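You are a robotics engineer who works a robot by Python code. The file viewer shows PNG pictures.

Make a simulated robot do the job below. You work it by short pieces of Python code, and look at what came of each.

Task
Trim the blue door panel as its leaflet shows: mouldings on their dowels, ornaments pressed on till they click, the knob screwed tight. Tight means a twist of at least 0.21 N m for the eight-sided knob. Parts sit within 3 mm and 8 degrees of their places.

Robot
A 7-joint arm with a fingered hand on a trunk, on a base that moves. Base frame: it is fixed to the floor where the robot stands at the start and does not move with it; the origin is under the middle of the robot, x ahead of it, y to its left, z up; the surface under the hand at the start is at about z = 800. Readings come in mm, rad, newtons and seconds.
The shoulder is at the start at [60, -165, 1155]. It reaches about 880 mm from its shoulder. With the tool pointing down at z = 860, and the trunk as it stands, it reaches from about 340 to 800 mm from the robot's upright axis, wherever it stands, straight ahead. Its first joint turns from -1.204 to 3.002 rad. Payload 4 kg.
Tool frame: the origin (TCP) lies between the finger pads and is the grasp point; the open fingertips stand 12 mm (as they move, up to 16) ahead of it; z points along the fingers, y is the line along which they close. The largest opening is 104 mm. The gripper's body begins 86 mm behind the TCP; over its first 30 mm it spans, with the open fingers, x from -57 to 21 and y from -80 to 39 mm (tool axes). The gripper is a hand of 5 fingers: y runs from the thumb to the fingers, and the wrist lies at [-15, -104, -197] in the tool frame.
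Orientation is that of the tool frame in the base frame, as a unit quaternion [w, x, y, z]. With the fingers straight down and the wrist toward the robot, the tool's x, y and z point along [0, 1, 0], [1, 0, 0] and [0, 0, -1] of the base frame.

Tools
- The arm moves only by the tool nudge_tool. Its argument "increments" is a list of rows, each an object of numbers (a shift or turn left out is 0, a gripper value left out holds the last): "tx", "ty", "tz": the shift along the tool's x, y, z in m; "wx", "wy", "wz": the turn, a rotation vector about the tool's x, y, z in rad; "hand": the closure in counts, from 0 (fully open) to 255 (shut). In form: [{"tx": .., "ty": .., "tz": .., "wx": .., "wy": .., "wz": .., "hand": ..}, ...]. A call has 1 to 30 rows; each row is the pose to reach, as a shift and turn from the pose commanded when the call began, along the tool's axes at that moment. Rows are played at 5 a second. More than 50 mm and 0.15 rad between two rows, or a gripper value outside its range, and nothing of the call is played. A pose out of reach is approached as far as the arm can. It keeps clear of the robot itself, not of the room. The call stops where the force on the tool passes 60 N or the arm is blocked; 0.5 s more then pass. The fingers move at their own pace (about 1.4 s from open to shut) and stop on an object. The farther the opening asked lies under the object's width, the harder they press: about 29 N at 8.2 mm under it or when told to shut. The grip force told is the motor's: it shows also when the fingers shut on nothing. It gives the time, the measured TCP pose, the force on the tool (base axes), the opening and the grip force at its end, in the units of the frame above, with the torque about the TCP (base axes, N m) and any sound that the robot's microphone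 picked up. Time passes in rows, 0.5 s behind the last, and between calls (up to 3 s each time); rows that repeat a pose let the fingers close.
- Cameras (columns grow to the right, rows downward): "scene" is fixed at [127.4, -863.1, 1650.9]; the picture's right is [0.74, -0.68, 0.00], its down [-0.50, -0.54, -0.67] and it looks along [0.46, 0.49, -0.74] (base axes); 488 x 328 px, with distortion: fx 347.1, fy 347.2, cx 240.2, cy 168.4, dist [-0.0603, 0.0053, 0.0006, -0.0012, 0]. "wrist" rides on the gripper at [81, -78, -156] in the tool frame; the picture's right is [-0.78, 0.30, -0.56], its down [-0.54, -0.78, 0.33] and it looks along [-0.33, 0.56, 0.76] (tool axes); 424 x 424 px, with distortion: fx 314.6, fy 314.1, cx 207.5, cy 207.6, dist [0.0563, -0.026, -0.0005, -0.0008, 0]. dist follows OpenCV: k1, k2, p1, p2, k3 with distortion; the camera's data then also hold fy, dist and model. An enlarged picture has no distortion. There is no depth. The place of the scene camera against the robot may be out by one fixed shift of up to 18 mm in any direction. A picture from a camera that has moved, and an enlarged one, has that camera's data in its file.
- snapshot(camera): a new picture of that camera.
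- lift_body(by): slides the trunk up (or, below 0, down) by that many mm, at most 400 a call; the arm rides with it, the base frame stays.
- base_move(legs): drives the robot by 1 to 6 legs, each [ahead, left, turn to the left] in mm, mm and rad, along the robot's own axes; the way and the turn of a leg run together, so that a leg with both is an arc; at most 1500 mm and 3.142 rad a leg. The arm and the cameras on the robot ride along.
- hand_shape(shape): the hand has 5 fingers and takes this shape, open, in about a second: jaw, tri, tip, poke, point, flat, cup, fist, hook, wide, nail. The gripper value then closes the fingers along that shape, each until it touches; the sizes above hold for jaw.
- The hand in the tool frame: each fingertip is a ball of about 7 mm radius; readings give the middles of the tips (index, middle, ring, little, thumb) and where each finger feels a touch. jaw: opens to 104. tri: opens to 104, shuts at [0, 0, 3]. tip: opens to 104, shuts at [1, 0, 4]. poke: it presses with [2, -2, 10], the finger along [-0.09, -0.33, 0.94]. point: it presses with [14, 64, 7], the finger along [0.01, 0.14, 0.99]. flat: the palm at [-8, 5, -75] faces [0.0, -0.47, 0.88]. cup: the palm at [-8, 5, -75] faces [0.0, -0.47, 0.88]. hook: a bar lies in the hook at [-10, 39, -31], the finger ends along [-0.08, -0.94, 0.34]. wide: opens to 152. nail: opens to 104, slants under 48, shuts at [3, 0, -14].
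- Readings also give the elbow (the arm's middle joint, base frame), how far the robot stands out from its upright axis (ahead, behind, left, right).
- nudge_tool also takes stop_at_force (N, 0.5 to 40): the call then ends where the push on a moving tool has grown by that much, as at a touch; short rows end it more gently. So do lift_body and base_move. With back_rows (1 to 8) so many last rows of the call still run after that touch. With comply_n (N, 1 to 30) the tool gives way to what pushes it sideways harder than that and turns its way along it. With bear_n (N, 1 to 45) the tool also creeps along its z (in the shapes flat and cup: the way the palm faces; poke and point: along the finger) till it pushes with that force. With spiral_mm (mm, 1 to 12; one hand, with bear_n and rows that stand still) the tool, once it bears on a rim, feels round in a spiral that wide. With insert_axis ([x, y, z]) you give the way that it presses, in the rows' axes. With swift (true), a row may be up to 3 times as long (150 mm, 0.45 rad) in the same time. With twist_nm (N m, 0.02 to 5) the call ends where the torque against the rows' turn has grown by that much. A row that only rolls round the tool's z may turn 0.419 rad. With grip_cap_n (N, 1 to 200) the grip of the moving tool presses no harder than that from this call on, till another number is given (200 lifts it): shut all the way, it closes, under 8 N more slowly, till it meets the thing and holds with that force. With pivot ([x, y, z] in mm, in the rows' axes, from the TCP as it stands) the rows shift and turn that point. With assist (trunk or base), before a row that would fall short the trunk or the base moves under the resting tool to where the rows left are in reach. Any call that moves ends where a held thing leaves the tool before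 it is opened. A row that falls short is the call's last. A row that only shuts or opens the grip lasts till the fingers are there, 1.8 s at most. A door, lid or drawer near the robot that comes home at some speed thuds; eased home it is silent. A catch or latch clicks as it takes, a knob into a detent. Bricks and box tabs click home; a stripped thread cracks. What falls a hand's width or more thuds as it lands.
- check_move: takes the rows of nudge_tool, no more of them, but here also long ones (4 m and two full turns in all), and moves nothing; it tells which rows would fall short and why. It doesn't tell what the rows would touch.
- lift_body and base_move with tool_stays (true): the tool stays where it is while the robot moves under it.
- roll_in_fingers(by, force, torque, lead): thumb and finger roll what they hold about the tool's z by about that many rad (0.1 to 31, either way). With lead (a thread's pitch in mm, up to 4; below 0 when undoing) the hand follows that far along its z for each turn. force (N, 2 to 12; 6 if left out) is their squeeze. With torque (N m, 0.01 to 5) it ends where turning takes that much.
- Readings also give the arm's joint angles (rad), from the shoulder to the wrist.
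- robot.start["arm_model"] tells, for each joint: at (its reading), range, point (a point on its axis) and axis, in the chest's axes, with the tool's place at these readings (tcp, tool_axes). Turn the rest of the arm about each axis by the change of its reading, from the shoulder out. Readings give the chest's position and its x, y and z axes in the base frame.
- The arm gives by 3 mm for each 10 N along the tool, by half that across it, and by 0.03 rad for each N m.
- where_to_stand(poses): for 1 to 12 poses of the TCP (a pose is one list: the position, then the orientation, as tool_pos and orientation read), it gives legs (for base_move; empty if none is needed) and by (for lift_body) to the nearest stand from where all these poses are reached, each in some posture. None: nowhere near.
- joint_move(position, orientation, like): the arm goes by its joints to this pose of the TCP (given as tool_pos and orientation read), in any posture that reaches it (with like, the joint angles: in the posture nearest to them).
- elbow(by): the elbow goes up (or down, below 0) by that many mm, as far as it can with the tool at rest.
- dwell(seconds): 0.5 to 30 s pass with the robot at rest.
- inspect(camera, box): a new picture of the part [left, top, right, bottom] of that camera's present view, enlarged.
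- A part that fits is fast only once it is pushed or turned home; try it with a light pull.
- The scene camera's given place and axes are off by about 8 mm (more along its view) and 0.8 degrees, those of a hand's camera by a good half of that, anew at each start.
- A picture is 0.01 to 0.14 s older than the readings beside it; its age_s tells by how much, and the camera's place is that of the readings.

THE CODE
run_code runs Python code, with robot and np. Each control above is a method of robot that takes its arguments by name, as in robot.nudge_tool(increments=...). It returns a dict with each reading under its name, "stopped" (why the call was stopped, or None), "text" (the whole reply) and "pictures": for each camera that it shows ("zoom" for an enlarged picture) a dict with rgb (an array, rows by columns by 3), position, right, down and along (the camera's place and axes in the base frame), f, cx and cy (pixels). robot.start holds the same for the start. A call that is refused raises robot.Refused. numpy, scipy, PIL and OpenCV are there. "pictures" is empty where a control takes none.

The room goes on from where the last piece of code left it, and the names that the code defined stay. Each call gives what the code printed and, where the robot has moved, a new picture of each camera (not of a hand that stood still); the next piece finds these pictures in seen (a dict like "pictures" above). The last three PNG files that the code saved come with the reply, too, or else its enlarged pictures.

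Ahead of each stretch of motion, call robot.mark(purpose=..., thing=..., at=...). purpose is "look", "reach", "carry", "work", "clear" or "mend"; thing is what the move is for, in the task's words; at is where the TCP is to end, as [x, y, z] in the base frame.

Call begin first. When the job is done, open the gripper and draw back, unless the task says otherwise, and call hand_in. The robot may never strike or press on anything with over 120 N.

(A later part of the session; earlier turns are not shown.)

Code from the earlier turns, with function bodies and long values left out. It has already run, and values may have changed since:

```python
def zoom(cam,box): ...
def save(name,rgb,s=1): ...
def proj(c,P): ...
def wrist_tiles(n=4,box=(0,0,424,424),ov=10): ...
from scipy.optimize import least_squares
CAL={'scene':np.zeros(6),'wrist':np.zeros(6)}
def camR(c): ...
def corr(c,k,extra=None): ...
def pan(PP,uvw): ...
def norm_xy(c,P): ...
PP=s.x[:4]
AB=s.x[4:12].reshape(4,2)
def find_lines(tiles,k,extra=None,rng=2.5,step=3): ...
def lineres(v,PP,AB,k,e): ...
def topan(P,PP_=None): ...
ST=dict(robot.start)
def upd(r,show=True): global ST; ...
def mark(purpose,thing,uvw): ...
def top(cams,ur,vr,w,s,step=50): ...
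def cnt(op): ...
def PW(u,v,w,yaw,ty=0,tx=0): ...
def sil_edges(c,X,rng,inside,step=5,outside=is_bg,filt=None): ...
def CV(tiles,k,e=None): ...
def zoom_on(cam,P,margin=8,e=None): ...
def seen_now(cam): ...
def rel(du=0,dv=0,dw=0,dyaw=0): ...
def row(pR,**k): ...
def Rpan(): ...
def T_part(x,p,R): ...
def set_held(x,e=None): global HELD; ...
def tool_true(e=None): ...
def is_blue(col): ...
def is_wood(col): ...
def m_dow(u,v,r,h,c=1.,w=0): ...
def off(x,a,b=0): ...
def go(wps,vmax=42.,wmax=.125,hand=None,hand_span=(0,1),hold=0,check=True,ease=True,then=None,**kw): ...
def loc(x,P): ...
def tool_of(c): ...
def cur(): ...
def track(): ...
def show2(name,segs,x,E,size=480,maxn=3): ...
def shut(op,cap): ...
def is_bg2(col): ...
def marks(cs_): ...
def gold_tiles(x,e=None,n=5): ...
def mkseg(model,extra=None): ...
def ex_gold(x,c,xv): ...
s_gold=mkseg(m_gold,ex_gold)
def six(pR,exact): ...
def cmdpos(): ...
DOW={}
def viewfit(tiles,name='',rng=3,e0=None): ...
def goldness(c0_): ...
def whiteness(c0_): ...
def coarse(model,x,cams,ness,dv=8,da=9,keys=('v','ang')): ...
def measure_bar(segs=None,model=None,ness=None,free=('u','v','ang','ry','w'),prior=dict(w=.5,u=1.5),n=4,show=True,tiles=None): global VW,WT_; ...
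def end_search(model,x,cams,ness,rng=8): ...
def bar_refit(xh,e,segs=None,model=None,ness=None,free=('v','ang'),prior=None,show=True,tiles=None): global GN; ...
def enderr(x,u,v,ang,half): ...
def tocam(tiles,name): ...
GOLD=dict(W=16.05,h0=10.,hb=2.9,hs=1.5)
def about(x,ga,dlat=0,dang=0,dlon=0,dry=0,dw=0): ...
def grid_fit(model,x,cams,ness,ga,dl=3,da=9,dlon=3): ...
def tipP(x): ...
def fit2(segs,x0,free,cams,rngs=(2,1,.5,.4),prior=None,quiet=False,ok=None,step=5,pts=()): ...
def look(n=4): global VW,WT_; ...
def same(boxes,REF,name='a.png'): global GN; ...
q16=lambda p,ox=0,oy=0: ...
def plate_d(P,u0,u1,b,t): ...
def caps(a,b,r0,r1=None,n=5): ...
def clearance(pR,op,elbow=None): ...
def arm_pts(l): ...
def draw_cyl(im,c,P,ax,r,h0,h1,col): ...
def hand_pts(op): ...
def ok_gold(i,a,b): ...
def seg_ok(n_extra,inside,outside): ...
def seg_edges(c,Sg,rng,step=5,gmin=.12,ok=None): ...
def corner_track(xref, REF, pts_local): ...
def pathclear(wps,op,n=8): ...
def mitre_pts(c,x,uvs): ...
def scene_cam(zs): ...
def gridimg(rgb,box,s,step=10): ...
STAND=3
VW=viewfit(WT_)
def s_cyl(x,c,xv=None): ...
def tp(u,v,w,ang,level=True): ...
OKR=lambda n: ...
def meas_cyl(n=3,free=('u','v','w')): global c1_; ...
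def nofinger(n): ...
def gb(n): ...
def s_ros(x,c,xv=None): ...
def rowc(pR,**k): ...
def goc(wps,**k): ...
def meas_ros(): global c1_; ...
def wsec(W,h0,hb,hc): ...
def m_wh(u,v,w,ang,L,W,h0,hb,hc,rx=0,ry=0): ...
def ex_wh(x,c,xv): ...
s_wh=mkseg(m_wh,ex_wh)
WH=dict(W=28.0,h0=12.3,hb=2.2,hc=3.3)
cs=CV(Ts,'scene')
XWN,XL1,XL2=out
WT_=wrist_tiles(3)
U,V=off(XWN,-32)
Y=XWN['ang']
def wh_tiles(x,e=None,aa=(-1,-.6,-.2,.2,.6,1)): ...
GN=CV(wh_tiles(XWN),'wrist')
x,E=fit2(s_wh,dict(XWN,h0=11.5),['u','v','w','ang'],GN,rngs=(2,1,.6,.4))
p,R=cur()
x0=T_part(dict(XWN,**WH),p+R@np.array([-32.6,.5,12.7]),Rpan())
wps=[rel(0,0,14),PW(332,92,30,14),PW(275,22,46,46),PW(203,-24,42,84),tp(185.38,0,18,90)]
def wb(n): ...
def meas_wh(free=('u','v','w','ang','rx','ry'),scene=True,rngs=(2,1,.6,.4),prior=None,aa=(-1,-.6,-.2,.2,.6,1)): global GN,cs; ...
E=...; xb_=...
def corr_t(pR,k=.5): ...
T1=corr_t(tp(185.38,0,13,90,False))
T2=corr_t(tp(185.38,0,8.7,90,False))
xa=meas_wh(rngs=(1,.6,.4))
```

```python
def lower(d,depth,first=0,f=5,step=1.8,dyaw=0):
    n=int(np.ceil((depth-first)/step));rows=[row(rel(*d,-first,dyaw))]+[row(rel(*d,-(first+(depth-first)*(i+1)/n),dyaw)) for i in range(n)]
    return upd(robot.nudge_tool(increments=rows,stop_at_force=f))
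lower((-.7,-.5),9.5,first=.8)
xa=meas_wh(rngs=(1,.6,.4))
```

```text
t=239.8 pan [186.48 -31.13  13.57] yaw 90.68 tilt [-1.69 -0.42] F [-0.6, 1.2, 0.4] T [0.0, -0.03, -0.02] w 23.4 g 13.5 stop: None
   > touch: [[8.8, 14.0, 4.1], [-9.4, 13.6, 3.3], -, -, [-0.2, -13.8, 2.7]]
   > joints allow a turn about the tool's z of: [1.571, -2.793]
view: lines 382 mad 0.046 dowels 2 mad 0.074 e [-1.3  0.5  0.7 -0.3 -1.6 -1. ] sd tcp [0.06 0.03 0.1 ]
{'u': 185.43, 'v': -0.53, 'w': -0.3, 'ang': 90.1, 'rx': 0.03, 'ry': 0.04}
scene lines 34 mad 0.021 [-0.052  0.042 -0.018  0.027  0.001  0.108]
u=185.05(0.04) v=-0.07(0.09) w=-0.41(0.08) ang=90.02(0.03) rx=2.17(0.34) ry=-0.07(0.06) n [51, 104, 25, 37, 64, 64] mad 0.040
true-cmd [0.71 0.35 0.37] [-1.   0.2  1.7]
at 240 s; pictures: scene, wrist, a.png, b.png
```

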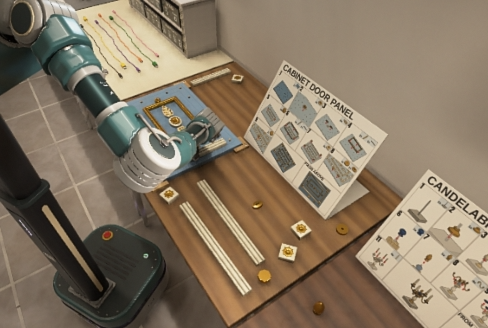

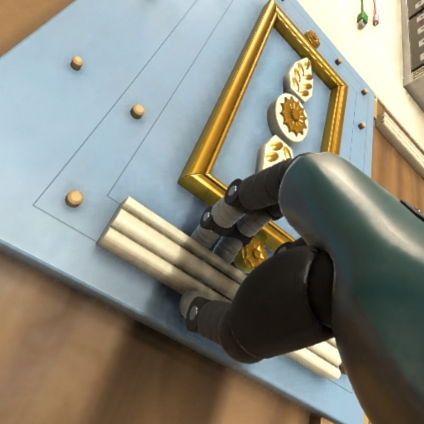

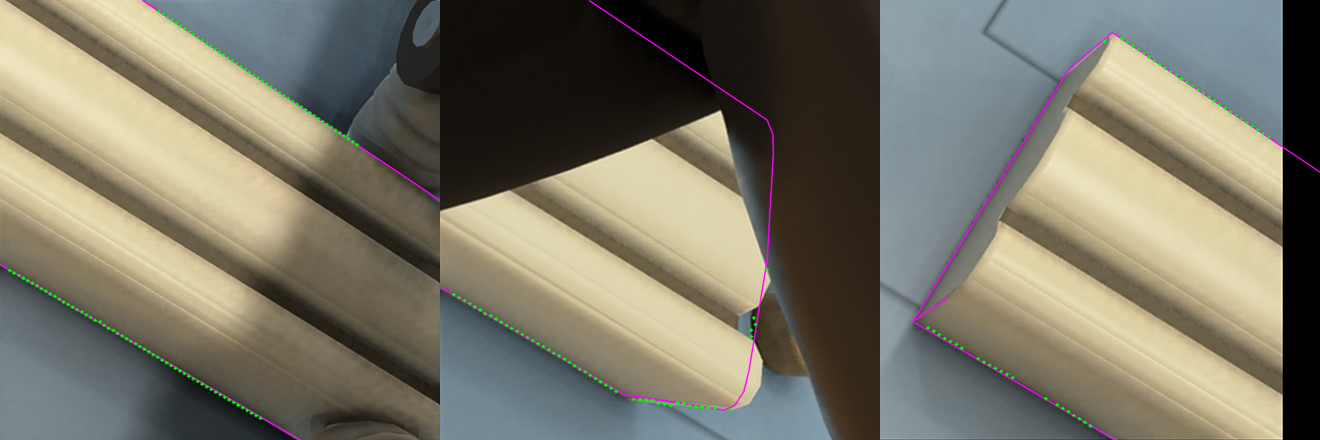

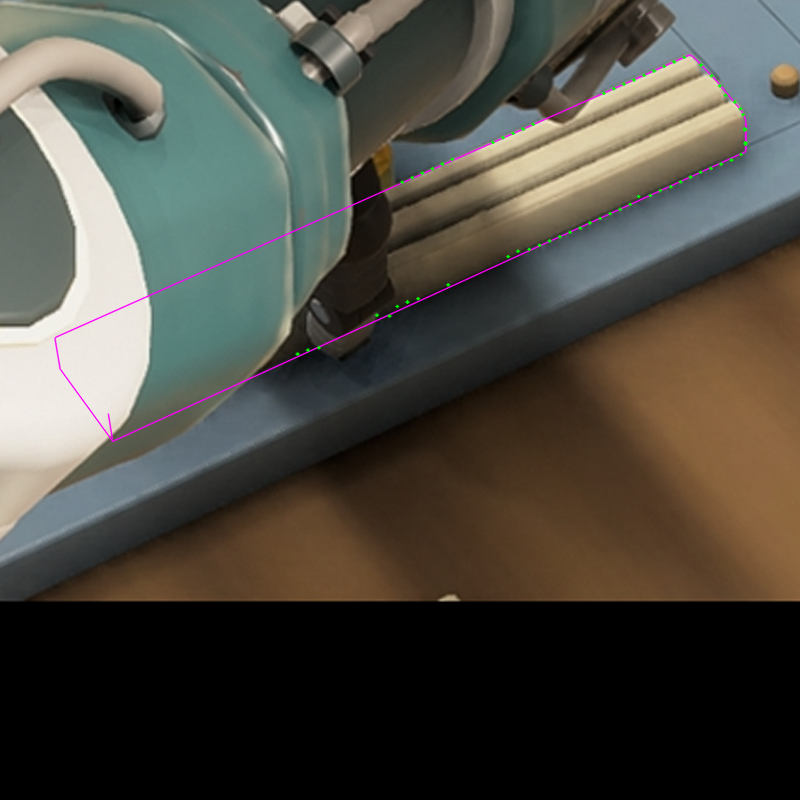

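```python
mark('work','white moulding',[186,-31,12])
upd(robot.nudge_tool(increments=[row(rel(0,0,-1)),row(rel(0,0,-2.2))],stop_at_force=7))
mark('clear','white moulding',[186,-31,40])
upd(robot.nudge_tool(increments=[row(rel(0,0,1.5),hand=cnt(36))]*2))
XL1.update(L=327.8,**WH);XL2.update(L=327.8,**WH);U,V=off(XL1,0);Y=XL1['ang']
wps=[rel(0,0,14),PW(200,-33,44,84),PW(340,-48,50,42),PW(U,V,24,Y)]
go(wps+[PW(U,V,-6,Y)],check='only')
mark('reach','white moulding',[U,V,-6])
go(wps,hand=cnt(42),hand_span=(.4,1),hold=1);print(ST['joint angles'],topan(np.array(ST['elbow'])),ST['fingertips'])
WT_=wrist_tiles(3);c17=CV(WT_,'wrist')
x,E=fit2(s_wh,XL1,['u','v','ang'],c17,rngs=(3,1.5,.8,.5),prior=dict(u=.1));show2('a.png',s_wh,x,E)
```

```text
t=240.5 pan [187.17 -31.24  11.86] yaw 90.68 tilt [-1.76 -0.43] F [0.3, -0.3, 4.7] T [0.07, 0.03, -0.02] w 23.9 g 14.4 stop: None
   > touch: [[10.6, 15.2, 6.4], [-9.2, 13.7, 2.9], -, -, [0.1, -14.4, 2.4]]
   > joints allow a turn about the tool's z of: [1.571, -3.491]
t=242.1 pan [187.57 -31.79  12.13] yaw 90.72 tilt [-1.73 -0.42] F [0.4, -1.1, 4.1] T [0.11, 0.03, 0.01] w 36.6 g 0.0 stop: None
   > touch: [[11.8, 27.4, 12.2], -, -, -, -]
   > joints allow a turn about the tool's z of: [1.571, -3.491]
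16 every row is in reach
t=246.2 pan [451.55 -63.29  22.4 ] yaw -0.69 tilt [0.22 0.03] F [0.1, 0.2, -0.6] T [-0.01, 0.01, -0.02] w 41.3 g 0.2 stop: None
   > joints allow a turn about the tool's z of: [4.712, -3.316]
[-0.836, 0.237, 0.899, 1.791, 0.99, -0.763, -0.374] [ 367.606 -464.026  295.883] [[9.3, 28.7, 3.5], [-9.2, 28.1, 4.1], [-24.4, -7.2, -55.2], [-36.0, -8.1, -62.0], [-0.7, -28.2, 3.6]]
u=450.58(0.10) v=-61.61(0.01) ang=-0.84(0.01) n [177, 56, 18, 43, 63] mad 0.065
at 246 s; pictures: scene, wrist, a.png
```

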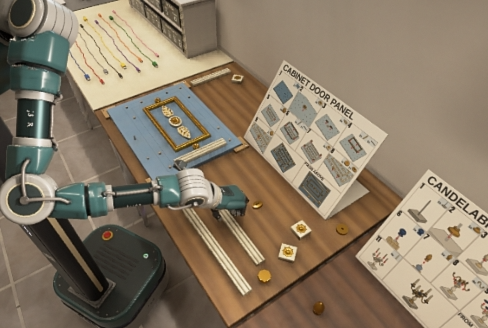

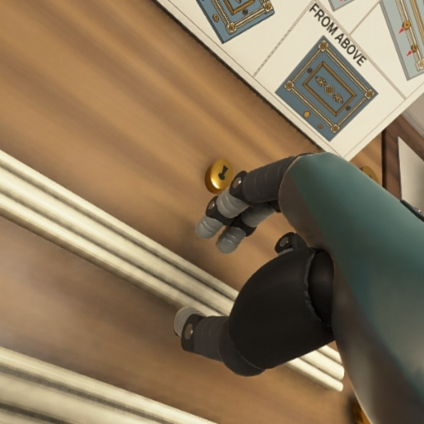

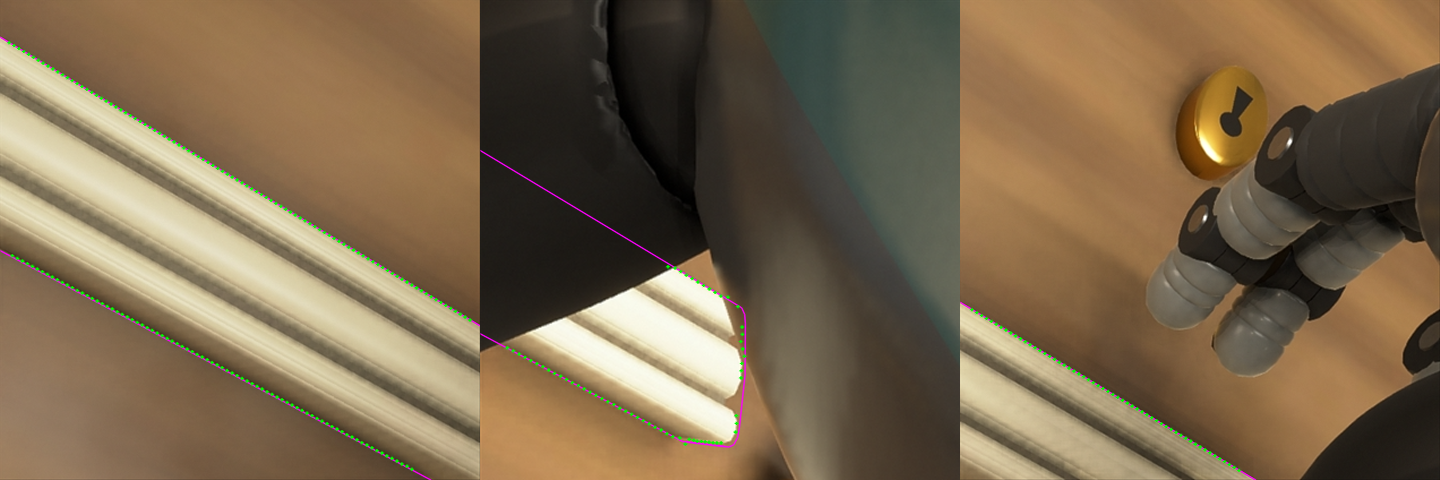

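```python
za=zoom('wrist',[272,36,380,144]);save('a.png',za['rgb'],2.2)
Ts=[zoom('scene',b) for b in ([100,75,190,135],[160,75,250,135],[110,125,200,185],[165,120,255,180])]
cs_=CV(Ts,'scene');save('b.png',top(cs_,(-240,240),(-200,170),8,2.4,50));save('c.png',Ts[3]['rgb'],2)
xs_,E=fit2(s_wh,dict(u=185.38,v=0,w=0,ang=90,L=187.5,rx=0,ry=0,**WH),['u','v','w','ang','ry'],cs_,rngs=(2,1,.6),ok=wb)
```

```text
u=194.97(0.75) v=-4.18(0.35) w=10.29(0.83) ang=92.45(0.17) ry=2.72(0.19) n [39, 108] mad 0.033
at 246 s; pictures: a.png, b.png, c.png
```

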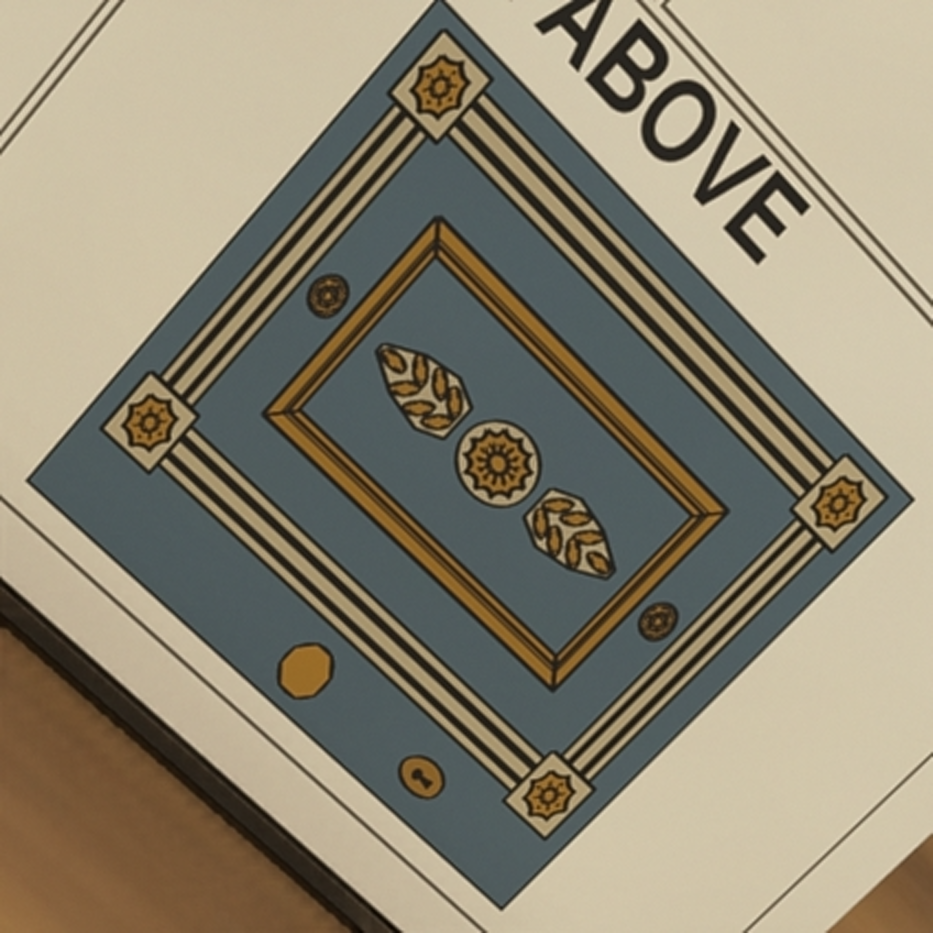

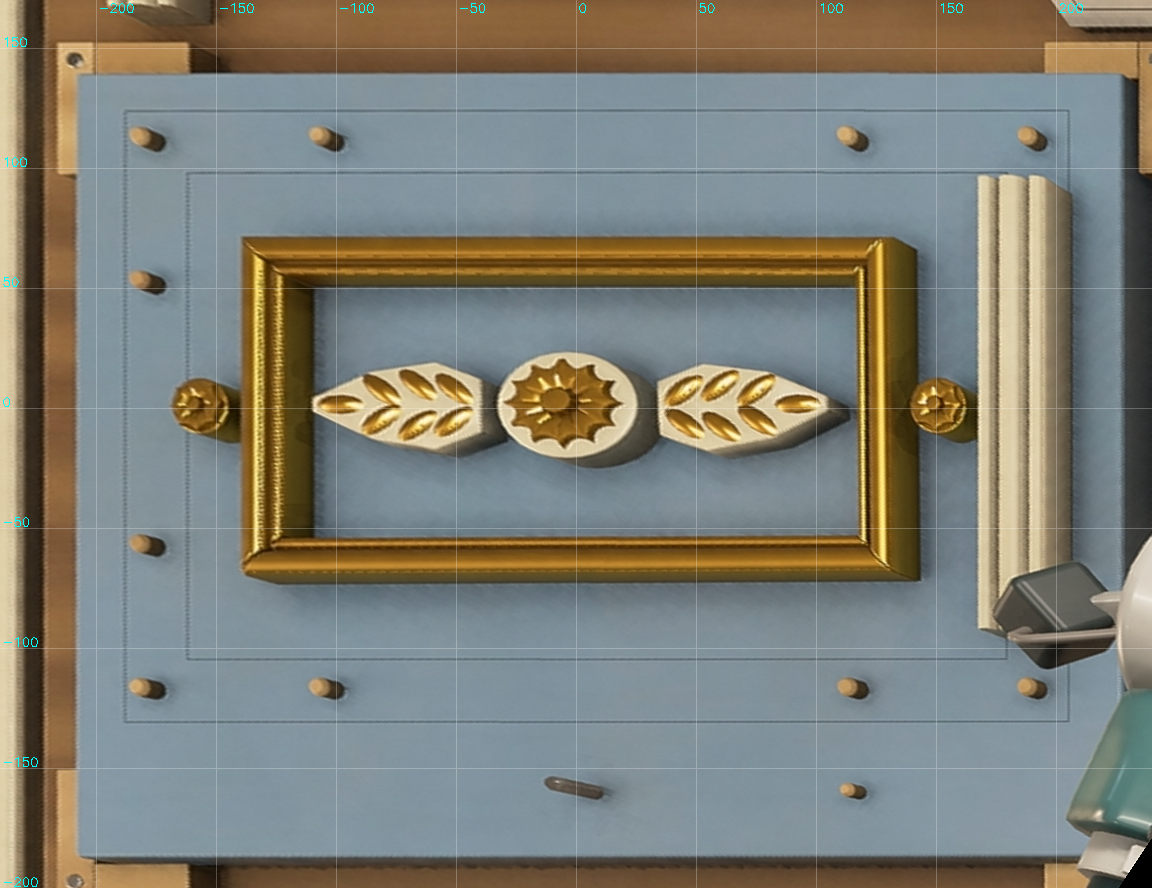

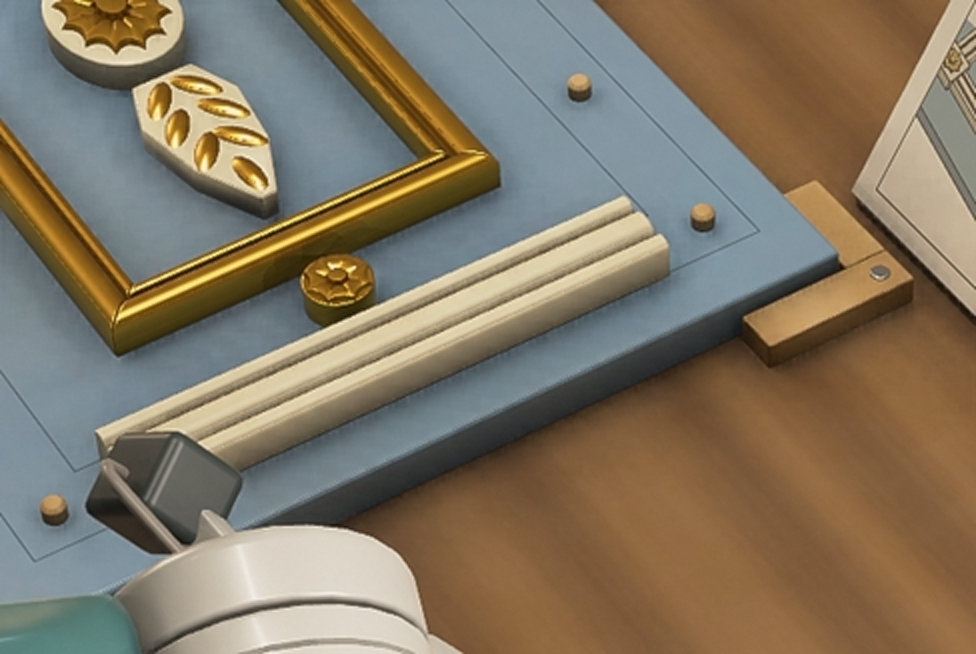

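```python
XL1.update(u=450.6,v=-61.8,ang=-.85);U,V=off(XL1,0);Y=XL1['ang']
goc([PW(U,V,w_,Y) for w_ in (17,10,4,-1,-4,-5.4,-5.4)],stop_at_force=2.5)
shut(16,14);print(ST['fingertips'])
GN=CV(wh_tiles(XL1,None,(-.6,-.4,-.2,.55,.75,1)),'wrist')
zs=zoom_on('scene',m_wh(**XL1),margin=4);cs=CV([zs],'scene')[0]
x,E=fit2(s_wh,XL1,['v','w','ang'],GN,rngs=(2,1,.6,.4),prior=dict(w=.3));show2('a.png',s_wh,x,E)
x2,E=fit2(s_wh,XL1,['u','v','ang'],[cs],rngs=(2,1,.6));show2('b.png',s_wh,x2,E,size=800)
p,R=cur();print((R.T@(pan(PP,[x['u'],x['v'],x['w']])-p)).round(2))
```

```text
t=248.0 pan [449.09 -61.69  -4.41] yaw -0.65 tilt [0.23 0.18] F [-0.2, -0.2, 0.2] T [0.0, -0.02, 0.03] w 41.3 g 0.1 stop: None
   > joints allow a turn about the tool's z of: [4.712, -3.142]
t=249.3 pan [449.09 -61.76  -4.55] yaw -0.67 tilt [0.24 0.16] F [-1.0, 0.3, 0.3] T [0.05, 0.02, 0.01] w 26.0 g 14.1 stop: None
   > mean force: [-0.03, -0.12, -0.02]
   > touch: [[8.3, 13.9, 3.6], [-8.3, 15.1, 3.6], -, -, [1.3, -12.1, 2.1]]
   > joints allow a turn about the tool's z of: [4.712, -3.142]
[[7.9, 20.2, 3.8], [-7.5, 19.5, 2.8], [-24.8, -7.2, -61.3], [-36.3, -7.7, -67.3], [0.4, -17.8, 1.6]]
v=-62.61(0.13) w=-18.66(0.27) ang=-0.30(0.02) n [84, 74, 69, 31, 65, 27] mad 0.119
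u=452.56(0.11) v=-60.50(0.03) ang=-1.97(0.01) n [115] mad 0.165
[-1.58 -0.87 14.1 ]
at 249 s; pictures: scene, wrist, a.png, b.png
```

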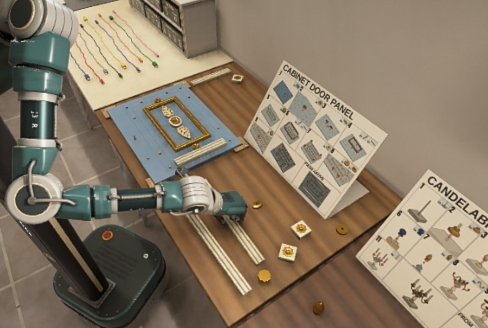

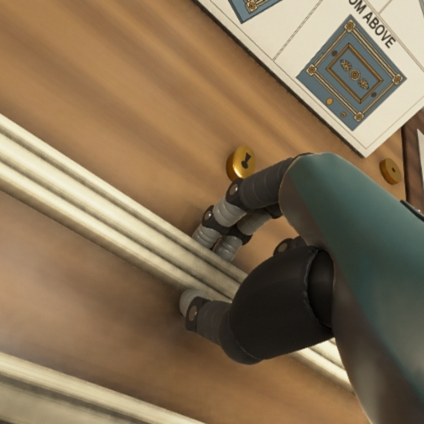

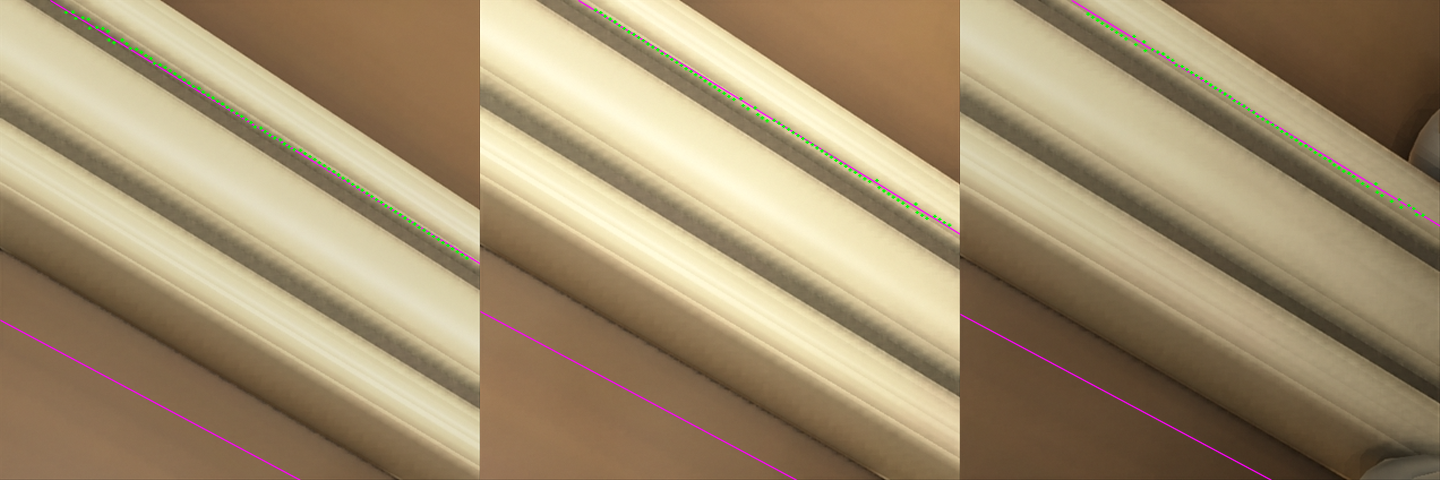

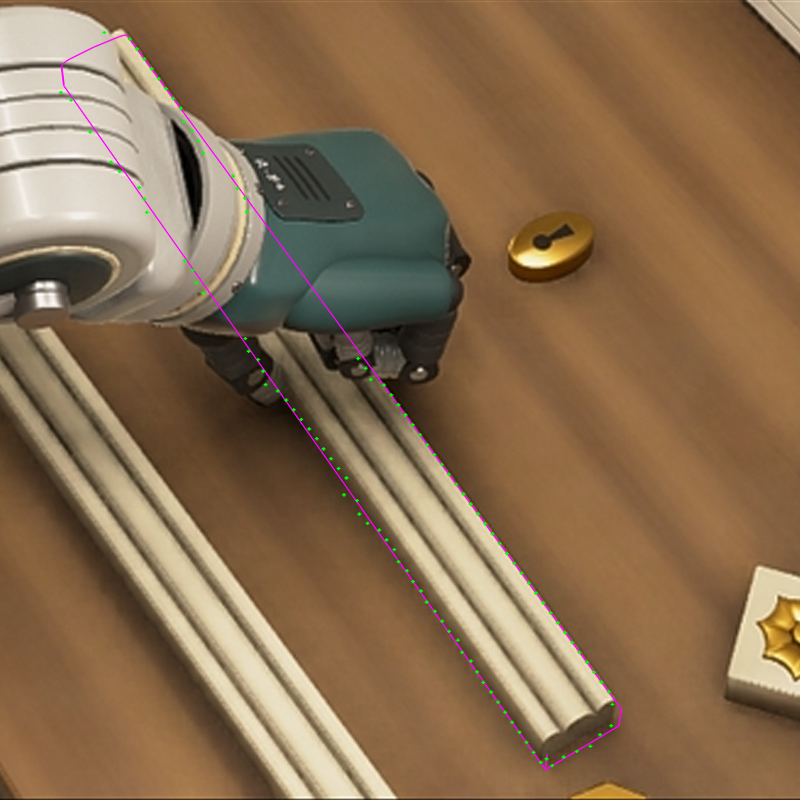

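```python
best=None
for dv in (0,2):
  for da in (-1,-2.5):
    for rx in (0,-6):
        x,E=fit2(s_wh,dict(XL1,v=XL1['v']+dv,ang=XL1['ang']+da,rx=rx,ry=0,w=-17.5),['u','v','w','ang','rx','ry'],GN+[cs],rngs=(2,1,.6,.4),prior=dict(w=1,ry=.3,u=.5),quiet=False)
        n=sum(len(e_[1]) for e_ in E)
        if best is None or n>best[0]: best=(n,x,E)
n,x,E=best;show2('a.png',s_wh,x,E);show2('b.png',s_wh,x,[e_ for e_ in E if e_[0] is cs],size=800)
```

```text
u=450.65(0.12) v=-60.79(0.11) w=-22.86(0.21) ang=-2.58(0.03) rx=-23.25(0.21) ry=-2.25(0.08) n [153, 141, 140, 57, 78, 33, 108] mad 0.084
u=449.96(0.09) v=-60.87(0.19) w=-15.30(0.21) ang=-1.73(0.04) rx=-5.33(1.00) ry=0.07(0.10) n [139, 130, 127, 46, 70, 36, 104] mad 0.027
u=449.55(0.09) v=-60.17(0.04) w=-13.97(0.13) ang=-1.79(0.02) rx=12.17(0.36) ry=0.18(0.05) n [137, 130, 125, 47, 68, 41, 114] mad 0.040
u=449.55(0.09) v=-60.18(0.04) w=-13.94(0.13) ang=-1.79(0.02) rx=12.19(0.36) ry=0.18(0.05) n [137, 130, 125, 47, 68, 39, 114] mad 0.041
u=449.26(0.10) v=-60.24(0.04) w=-13.16(0.13) ang=-1.62(0.02) rx=14.47(0.29) ry=0.37(0.05) n [139, 129, 127, 47, 69, 39, 105] mad 0.034
u=449.96(0.09) v=-60.86(0.20) w=-15.31(0.22) ang=-1.74(0.04) rx=-5.23(1.06) ry=0.05(0.11) n [137, 131, 127, 48, 69, 35, 104] mad 0.026
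u=449.57(0.09) v=-60.18(0.04) w=-13.94(0.12) ang=-1.79(0.02) rx=12.26(0.34) ry=0.19(0.04) n [137, 130, 125, 47, 68, 40, 115] mad 0.040
u=449.27(0.09) v=-60.21(0.04) w=-13.79(0.12) ang=-1.80(0.02) rx=12.47(0.32) ry=0.15(0.05) n [137, 130, 127, 47, 68, 38, 109] mad 0.041
at 249 s; pictures: a.png, b.png
```

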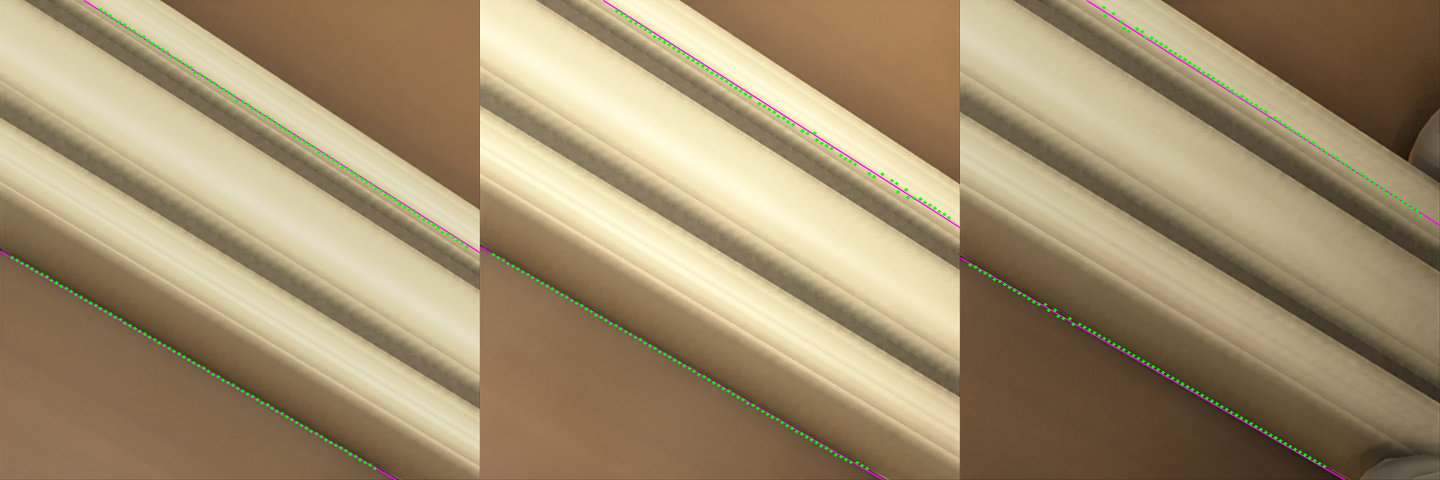

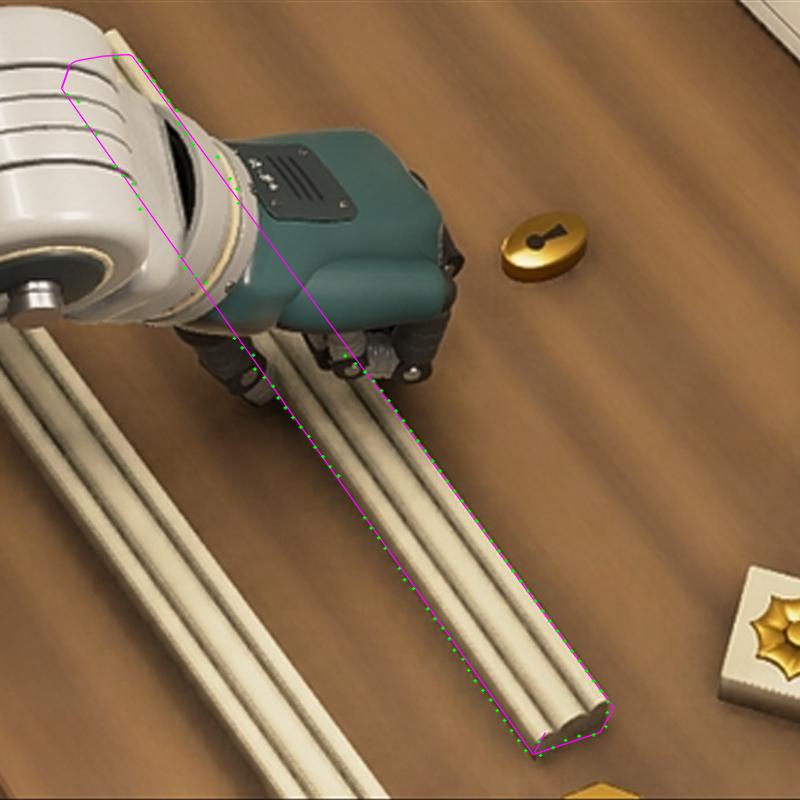

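```python
x,E=fit2(s_wh,dict(XL1,u=450,v=-60.9,ang=-1.73,rx=0,ry=0,w=-15.8),['u','v','w','ang'],GN+[cs],rngs=(1,.6,.4),prior=dict(w=1,u=.5));show2('c.png',s_wh,x,E)
set_held(x)
wps=[rel(0,0,14),PW(425,-52,40,0),PW(200,55,56,1),PW(40,108,48,1),tp(0,115.22,20,0)]
pathclear(wps,28);go(wps,check='only')
mark('carry','white moulding',[0,115.2,13])
go(wps,hold=1);print(ST['joint angles'],topan(np.array(ST['elbow'])))
AAL=(-.6,-.4,-.2,.55,.75,1)
xa=meas_wh(aa=AAL,rngs=(4,2,1,.6,.4),prior=dict(w=.7,rx=1,ry=2))
```

```text
u=451.22(0.11) v=-60.11(0.03) w=-16.04(0.07) ang=-1.75(0.01) n [137, 130, 126, 48, 69, 39, 104] mad 0.032
in hand [-2.15  1.65 11.49] [ -0.15  -0.24 178.91]
[array([182., 316., 445.]), array([186., 320., 435.]), array([103., 342., 328.]), array([ 91., 502., 275.]), array([136., 647., 269.])]
15 every row is in reach
t=253.5 pan [ -3.8  112.67  30.36] yaw 1.02 tilt [0.23 0.09] F [-0.6, 0.2, -0.6] T [-0.02, -0.01, 0.03] w 26.3 g 14.3 stop: None
   > touch: [[8.0, 14.8, 3.9], [-7.7, 14.6, 2.7], -, -, [0.8, -13.2, 2.1]]
   > joints allow a turn about the tool's z of: [2.967, -3.84]
[0.047, 0.23, -0.168, 1.738, -0.18, -1.239, 0.728] [ 216.856 -240.345  195.283]
view: lines 4 mad 0.010 dowels 0 mad 0.000 e [ 0.6  0.5 -0.6 -1.6  1.4  0.3] sd tcp [0.64 0.21 0.53]
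{'u': -0.8, 'v': 113.67, 'w': 19.55, 'ang': -0.15, 'rx': -0.09, 'ry': -0.09}
scene lines 23 mad 0.017 [-0.091 -0.075  0.064 -0.122 -0.046  0.057]
u=-3.86(0.22) v=114.27(0.06) w=17.83(0.21) ang=-0.06(0.02) rx=-0.35(0.61) ry=-0.70(0.05) n [64, 61, 59, 44, 69, 20, 58] mad 0.011
true-cmd [-0.67 -1.27 -0.6 ] [ 0.5  2.6 -2.6]
at 254 s; pictures: scene, wrist, c.png, a.png, b.png
```

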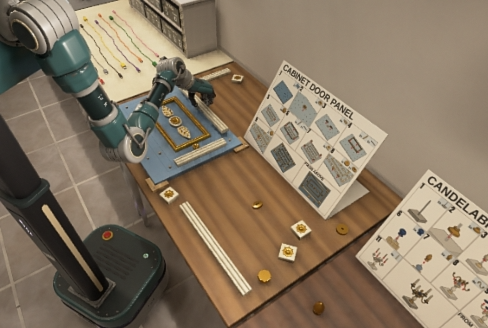

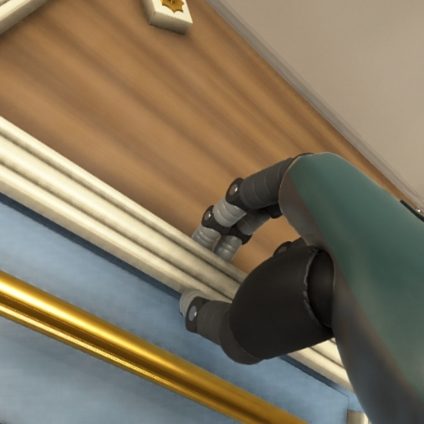

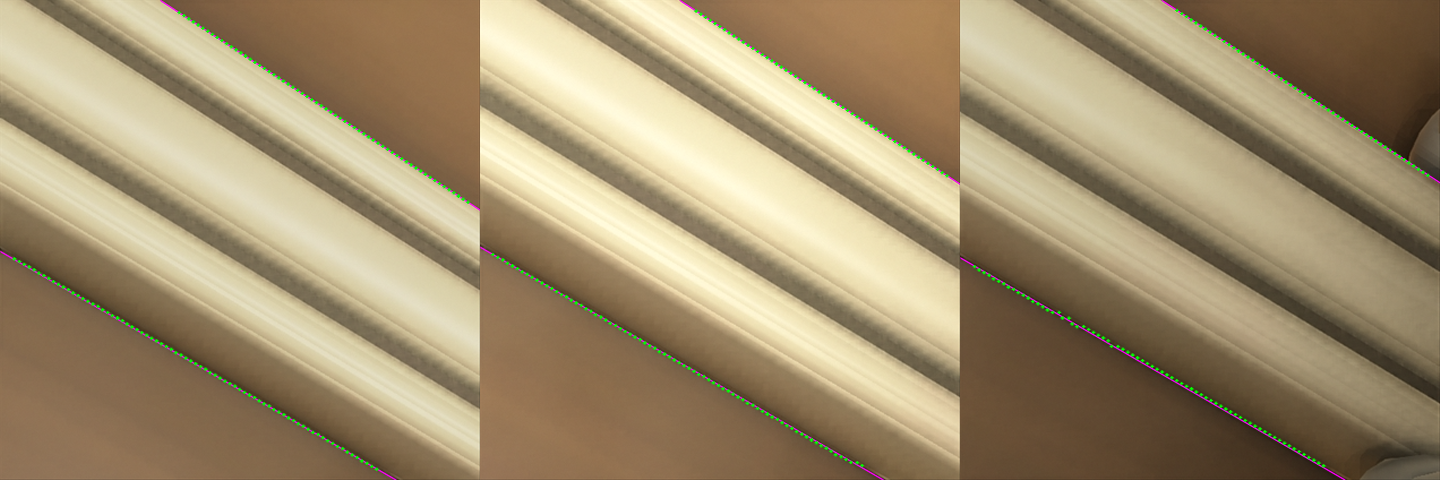

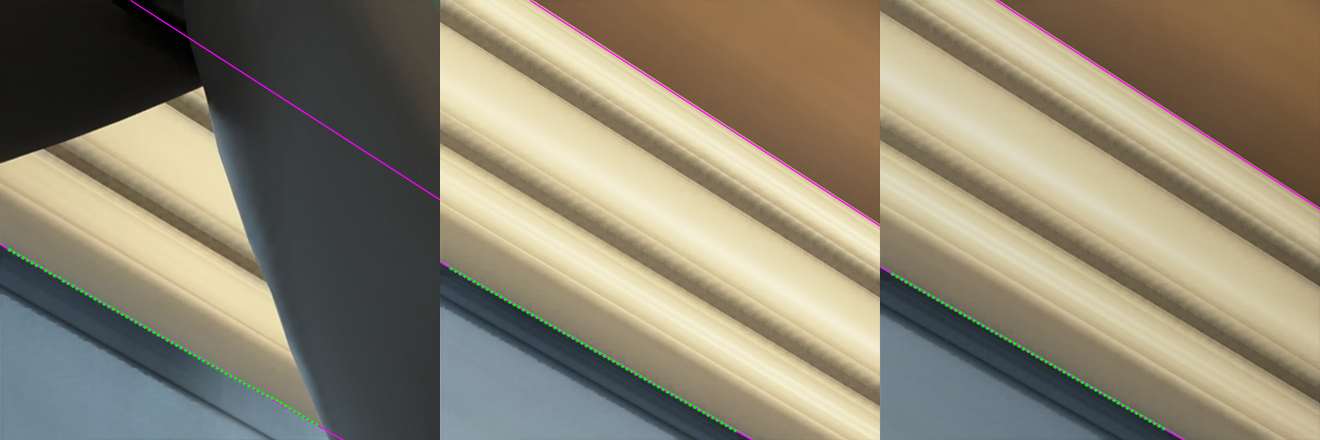

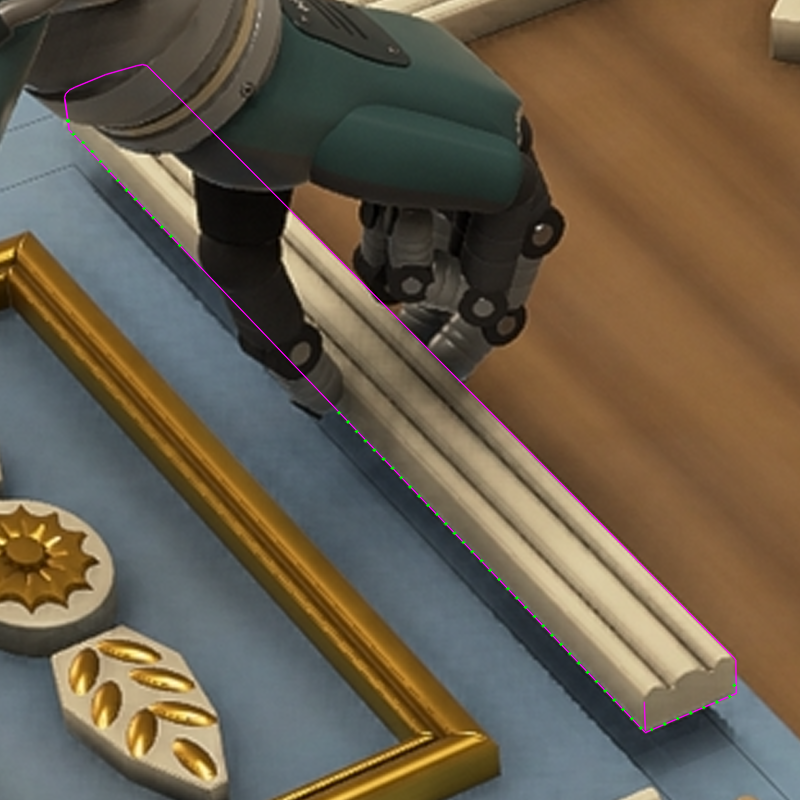

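```python
Tpan=Ts
vS={'k':'scene','cam':Ts[0],'obs':find_lines(Ts,'scene',rng=2)}
def f(e): q=lineres(vS,PP,AB,CAL['scene'],e)/.1;return np.r_[np.sign(q)*np.sqrt(2*np.log1p(q*q/2))*.5,e/np.r_[3,3,3,.003,.003,.003]]
ES=least_squares(f,np.zeros(6),x_scale='jac').x;q=lineres(vS,PP,AB,CAL['scene'],ES);print(len(q),np.median(np.abs(q)),ES*[1,1,1,1e3,1e3,1e3])
o=vS['obs']
for i in range(4):
    for ax in (0,1):
        for s_ in (1,-1):
            k=(o[:,0]==i)&(o[:,1]==ax)&(o[:,2]==s_)
            if k.sum()>5: print(i,ax,s_,k.sum(),'med %.3f'%np.median(q[k]),'slope/100 %.3f'%(np.polyfit(o[k,3],np.clip(q[k],-.3,.3),1)[0]*100))
cP=CV(Tpan,'scene',ES);print(topan(cP[0]['position']))
def gbl(n): return lambda i,a,b: (a[0]-a[2]>15 and b[2]-b[0]>3) or (b[0]-b[2]>15 and a[2]-a[0]>3)
LM={}
for nm,x0,fr in (('gf',dict(u=0,v=62.1,w=0,ang=0,Lc=127.1),['v','ang']),('gn',dict(u=0,v=-62.1,w=0,ang=180,Lc=127.1),['v','ang']),('gr',dict(u=127.3,v=0,w=0,ang=-90,Lc=61.9),['u','ang']),('gl',dict(u=-127.3,v=0,w=0,ang=90,Lc=61.9),['u','ang'])):
    x,E=fit2(s_gold,dict(x0,**GOLD),fr,cP,rngs=(1.5,.8,.6),ok=gbl);LM[nm]=(s_gold,x,gbl)
x,E=fit2(s_wh,dict(u=185.38,v=0,w=0,ang=90,L=187.5,rx=0,ry=0,**WH),['u','v','ang'],cP,rngs=(2,1,.6),ok=wb);LM['wr']=(s_wh,x,wb)
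for k,(u_,v_,r_) in list(DOW.items())+[('key',(110,-158,3))]:
    sd=mkseg(lambda u,v,r,h:m_dow(u,v,r,h))
    print(k,end=' ');x,E=fit2(sd,dict(u=u_,v=v_,r=r_,h=5.8),['u','v','r'],cP,rngs=(2,1,.6),step=2)
```

```text
783 0.08132101103697664 [-1.559  0.679 -0.054  0.478  1.227 -0.095]
0 0 1 13 med -0.031 slope/100 0.000
0 0 -1 94 med -0.068 slope/100 -0.024
0 1 1 169 med -0.010 slope/100 0.001
0 1 -1 144 med -0.104 slope/100 -0.023
1 0 -1 72 med 0.141 slope/100 -0.011
1 1 1 156 med 0.011 slope/100 -0.009
1 1 -1 134 med 0.116 slope/100 -0.029
[ 928.316 -360.743  833.181]
v=62.09(0.01) ang=-0.06(0.01) n [44, 101, 5, 42] mad 0.066
v=-62.57(0.02) ang=180.10(0.02) n [68, 11, 64, 37] mad 0.167
u=127.49(0.03) ang=-89.39(0.04) n [45, 69] mad 0.085
u=-126.97(0.04) ang=90.09(0.06) n [57, 29] mad 0.100
u=185.65(0.03) v=-0.34(0.08) ang=89.94(0.03) n [38, 108] mad 0.110
wl-1-1 u=-110.29(19.46) v=-115.30(4.60) r=3.90(0.11) n [4] mad 0.020
ws-1-1 u=-185.40(19.29) v=-55.18(5.29) r=3.90(0.10) n [4] mad 0.038
b-1-1 u=-185.40(19.53) v=-115.33(4.30) r=3.92(0.11) n [4] mad 0.071
wl-11 u=-110.27(18.18) v=115.24(8.33) r=3.96(0.12) n [2, 4] mad 0.031
ws-11 u=-185.40(18.74) v=55.09(7.00) r=3.95(0.09) n [4, 4] mad 0.061
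b-11 u=-185.38(18.39) v=115.25(7.86) r=3.94(0.09) n [4, 4] mad 0.016
wl1-1 u=110.24(19.16) v=-115.34(5.75) r=3.95(0.12) n [4] mad 0.036
b1-1 u=185.34(18.99) v=-115.37(6.27) r=3.96(0.12) n [4, 4] mad 0.035
wl11 u=110.26(17.29) v=115.20(10.06) r=3.88(0.10) n [4, 4] mad 0.030
b11 u=185.38(16.84) v=115.22(10.79) r=3.92(0.12) n [4] mad 0.017
key u=109.90(19.42) v=-158.42(4.80) r=2.89(0.10) n [4] mad 0.017
at 254 s; pictures: none, as the robot has not moved
```

```python
DOW['key']=(110.1,-158.3,2.95)
def viewfit(tiles,name='',rng=3,e0=None):
    v={'k':'wrist','cam':{a:b for a,b in tiles[0].items() if a not in('rgb','g','fi','fm')},'e':np.zeros(6) if e0 is None else e0,'name':name,'stand':STAND}
    for it,(rg,rd) in enumerate(((rng,rng),(1.,.8))):
        v['obs']=find_lines(tiles,'wrist',extra=v['e'],rng=rg);D=[];M=[]
        for c in CV(tiles,'wrist',v['e']):
            for k,(u_,v_,r_) in DOW.items():
                X=m_dow(u_,v_,r_-.02,5.8);es=sil_edges(c,X,rd,is_wood,outside=is_blue)
                if len(es)>=14:
                    Q=np.array([q[2] for q in es]);D.append((X[[q[0] for q in es]],X[[q[1] for q in es]],np.c_[(Q[:,0]-c['cx'])/c['f'],(Q[:,1]-c['cy'])/c['f']],np.full(len(es),c['f']/es[0][3]),k))
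            for k,(sg,x,ok) in LM.items():
                if ((loc(x,np.array([[a*(x.get('Lc') or x.get('L',40)/2),0,0] for a in(-1.1,1.1)]))-c['position'])@c['along']).min()<12:
                    Sg=sg(x,c);Sg=np.concatenate([np.stack([Sg[:,0]+(Sg[:,1]-Sg[:,0])*j/6,Sg[:,0]+(Sg[:,1]-Sg[:,0])*(j+1)/6],1) for j in range(6)])
                else: Sg=sg(x,c)
                es=seg_edges(c,Sg,min(rd,2),step=14,ok=ok)
                if len(es)>=5:
                    I=[q[0] for q in es];Q=np.array([q[1] for q in es]);M.append((Sg[I,0],Sg[I,1],np.c_[(Q[:,0]-c['cx'])/c['f'],(Q[:,1]-c['cy'])/c['f']],c['f']/np.array([q[2] for q in es]),k))
        def dres(e,D):
            c=corr(v['cam'],'wrist',e);o=[]
            for A,B,Q,dep,k in D:
                a=norm_xy(c,A);d=norm_xy(c,B)-a;d/=np.linalg.norm(d,axis=1)[:,None];q=Q-a;o.append((q[:,0]*d[:,1]-q[:,1]*d[:,0])*dep)
            return o
        def rob(q,n,s=.1): q=q/s;return np.sign(q)*np.sqrt(2*np.log1p(q*q/2))*min(1,np.sqrt(n/max(1,len(q))))
        def f(e):
            r=[rob(q,4) for q in dres(e,D)]+[e/np.r_[.8,.8,.8,.002,.002,.002]]
            m=dres(e,M)
            for k in set(a[4] for a in M): r.append(rob(np.concatenate([q for q,a in zip(m,M) if a[4]==k]),8,.25))
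            if len(v['obs']): r.append(rob(lineres(v,PP,AB,CAL['wrist'],e),60))
            return np.concatenate(r)
        s=least_squares(f,v['e'],x_scale='jac');v['e']=s.x
    cov=np.linalg.inv(s.jac.T@s.jac);R=camR(v['cam']);pt=R.T@(tool_of(v['cam'])[0]-v['cam']['position']);J=Rpan().T@R@np.c_[np.eye(3),-np.array([[0,-pt[2],pt[1]],[pt[2],0,-pt[0]],[-pt[1],pt[0],0]])]
    print('view: lines',len(v['obs']),'mad %.3f'%(np.median(np.abs(lineres(v,PP,AB,CAL['wrist'],v['e']))) if len(v['obs']) else 0),'dowels',len(set(d[4] for d in D)),'mad %.3f'%(np.median(np.abs(np.concatenate(dres(v['e'],D)))) if D else 0),'marks',sorted(set(d[4] for d in M)),'mad %.3f'%(np.median(np.abs(np.concatenate(dres(v['e'],M)))) if M else 0),'e',(v['e']*[1,1,1,1e3,1e3,1e3]).round(1),'sd tcp',np.sqrt(np.diag(J@cov@J.T)).round(2));return v
def wbb(n):
    def f(i,a,b):
        w=lambda a:a[0]-a[2]>4 and a[1]>.84*a[0];o=lambda a:a[2]-a[0]>3 or (a[1]<.8*a[0] and a[0]>40)
        return (w(a) and o(b)) or (w(b) and o(a))
    return f
def meas_wh(free=('u','v','w','ang','rx','ry'),scene=True,rngs=(2,1,.6,.4),prior=None,aa=(-1,-.6,-.2,.2,.6,1)):
    global GN,CS
    xh=look(4);GN=CV(wh_tiles(xh,VW['e'],aa),'wrist',VW['e']);CS=[]
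    if scene:
        for s_ in((-1,1) if xh['L']>200 else (0,)):
            X=m_wh(**xh) if s_==0 else loc(xh,np.array([[s_*a,y,h] for a in(20,xh['L']/2) for y in(-14,14) for h in(0,14)]))
            CS+=CV([zoom_on('scene',X,margin=5)],'scene',ES)
    x,E=fit2(s_wh,xh,list(free),GN+CS,rngs=rngs,ok=wbb,prior=prior or dict(w=.7,rx=1,ry=.5))
    isS=lambda c:any(c is k for k in CS)
    show2('a.png',s_wh,x,[e_ for e_ in E if not isS(e_[0])],size=440)
    if any(isS(e_[0]) for e_ in E): show2('b.png',s_wh,x,[e_ for e_ in E if isS(e_[0])],size=700)
    track();return x
xa=meas_wh(aa=AAL,rngs=(3,2,1,.6,.4),prior=dict(w=1,rx=1,ry=2))
```

```text
view: lines 5 mad 0.006 dowels 0 mad 0.000 marks ['gf', 'wr'] mad 0.093 e [ 0.6  0.4 -0.8 -1.7  1.   0.3] sd tcp [0.5  0.12 0.39]
{'u': -1.02, 'v': 113.6, 'w': 19.77, 'ang': -0.15, 'rx': -0.1, 'ry': -0.07}
u=-4.40(0.16) v=113.97(0.05) w=18.51(0.07) ang=0.07(0.02) rx=-0.96(0.32) ry=-0.31(0.04) n [138, 130, 116, 44, 69, 20, 63, 97] mad 0.015
true-cmd [-0.88 -1.34 -0.38] [ 0.2  3.  -2.6]
at 254 s; pictures: a.png, b.png
```

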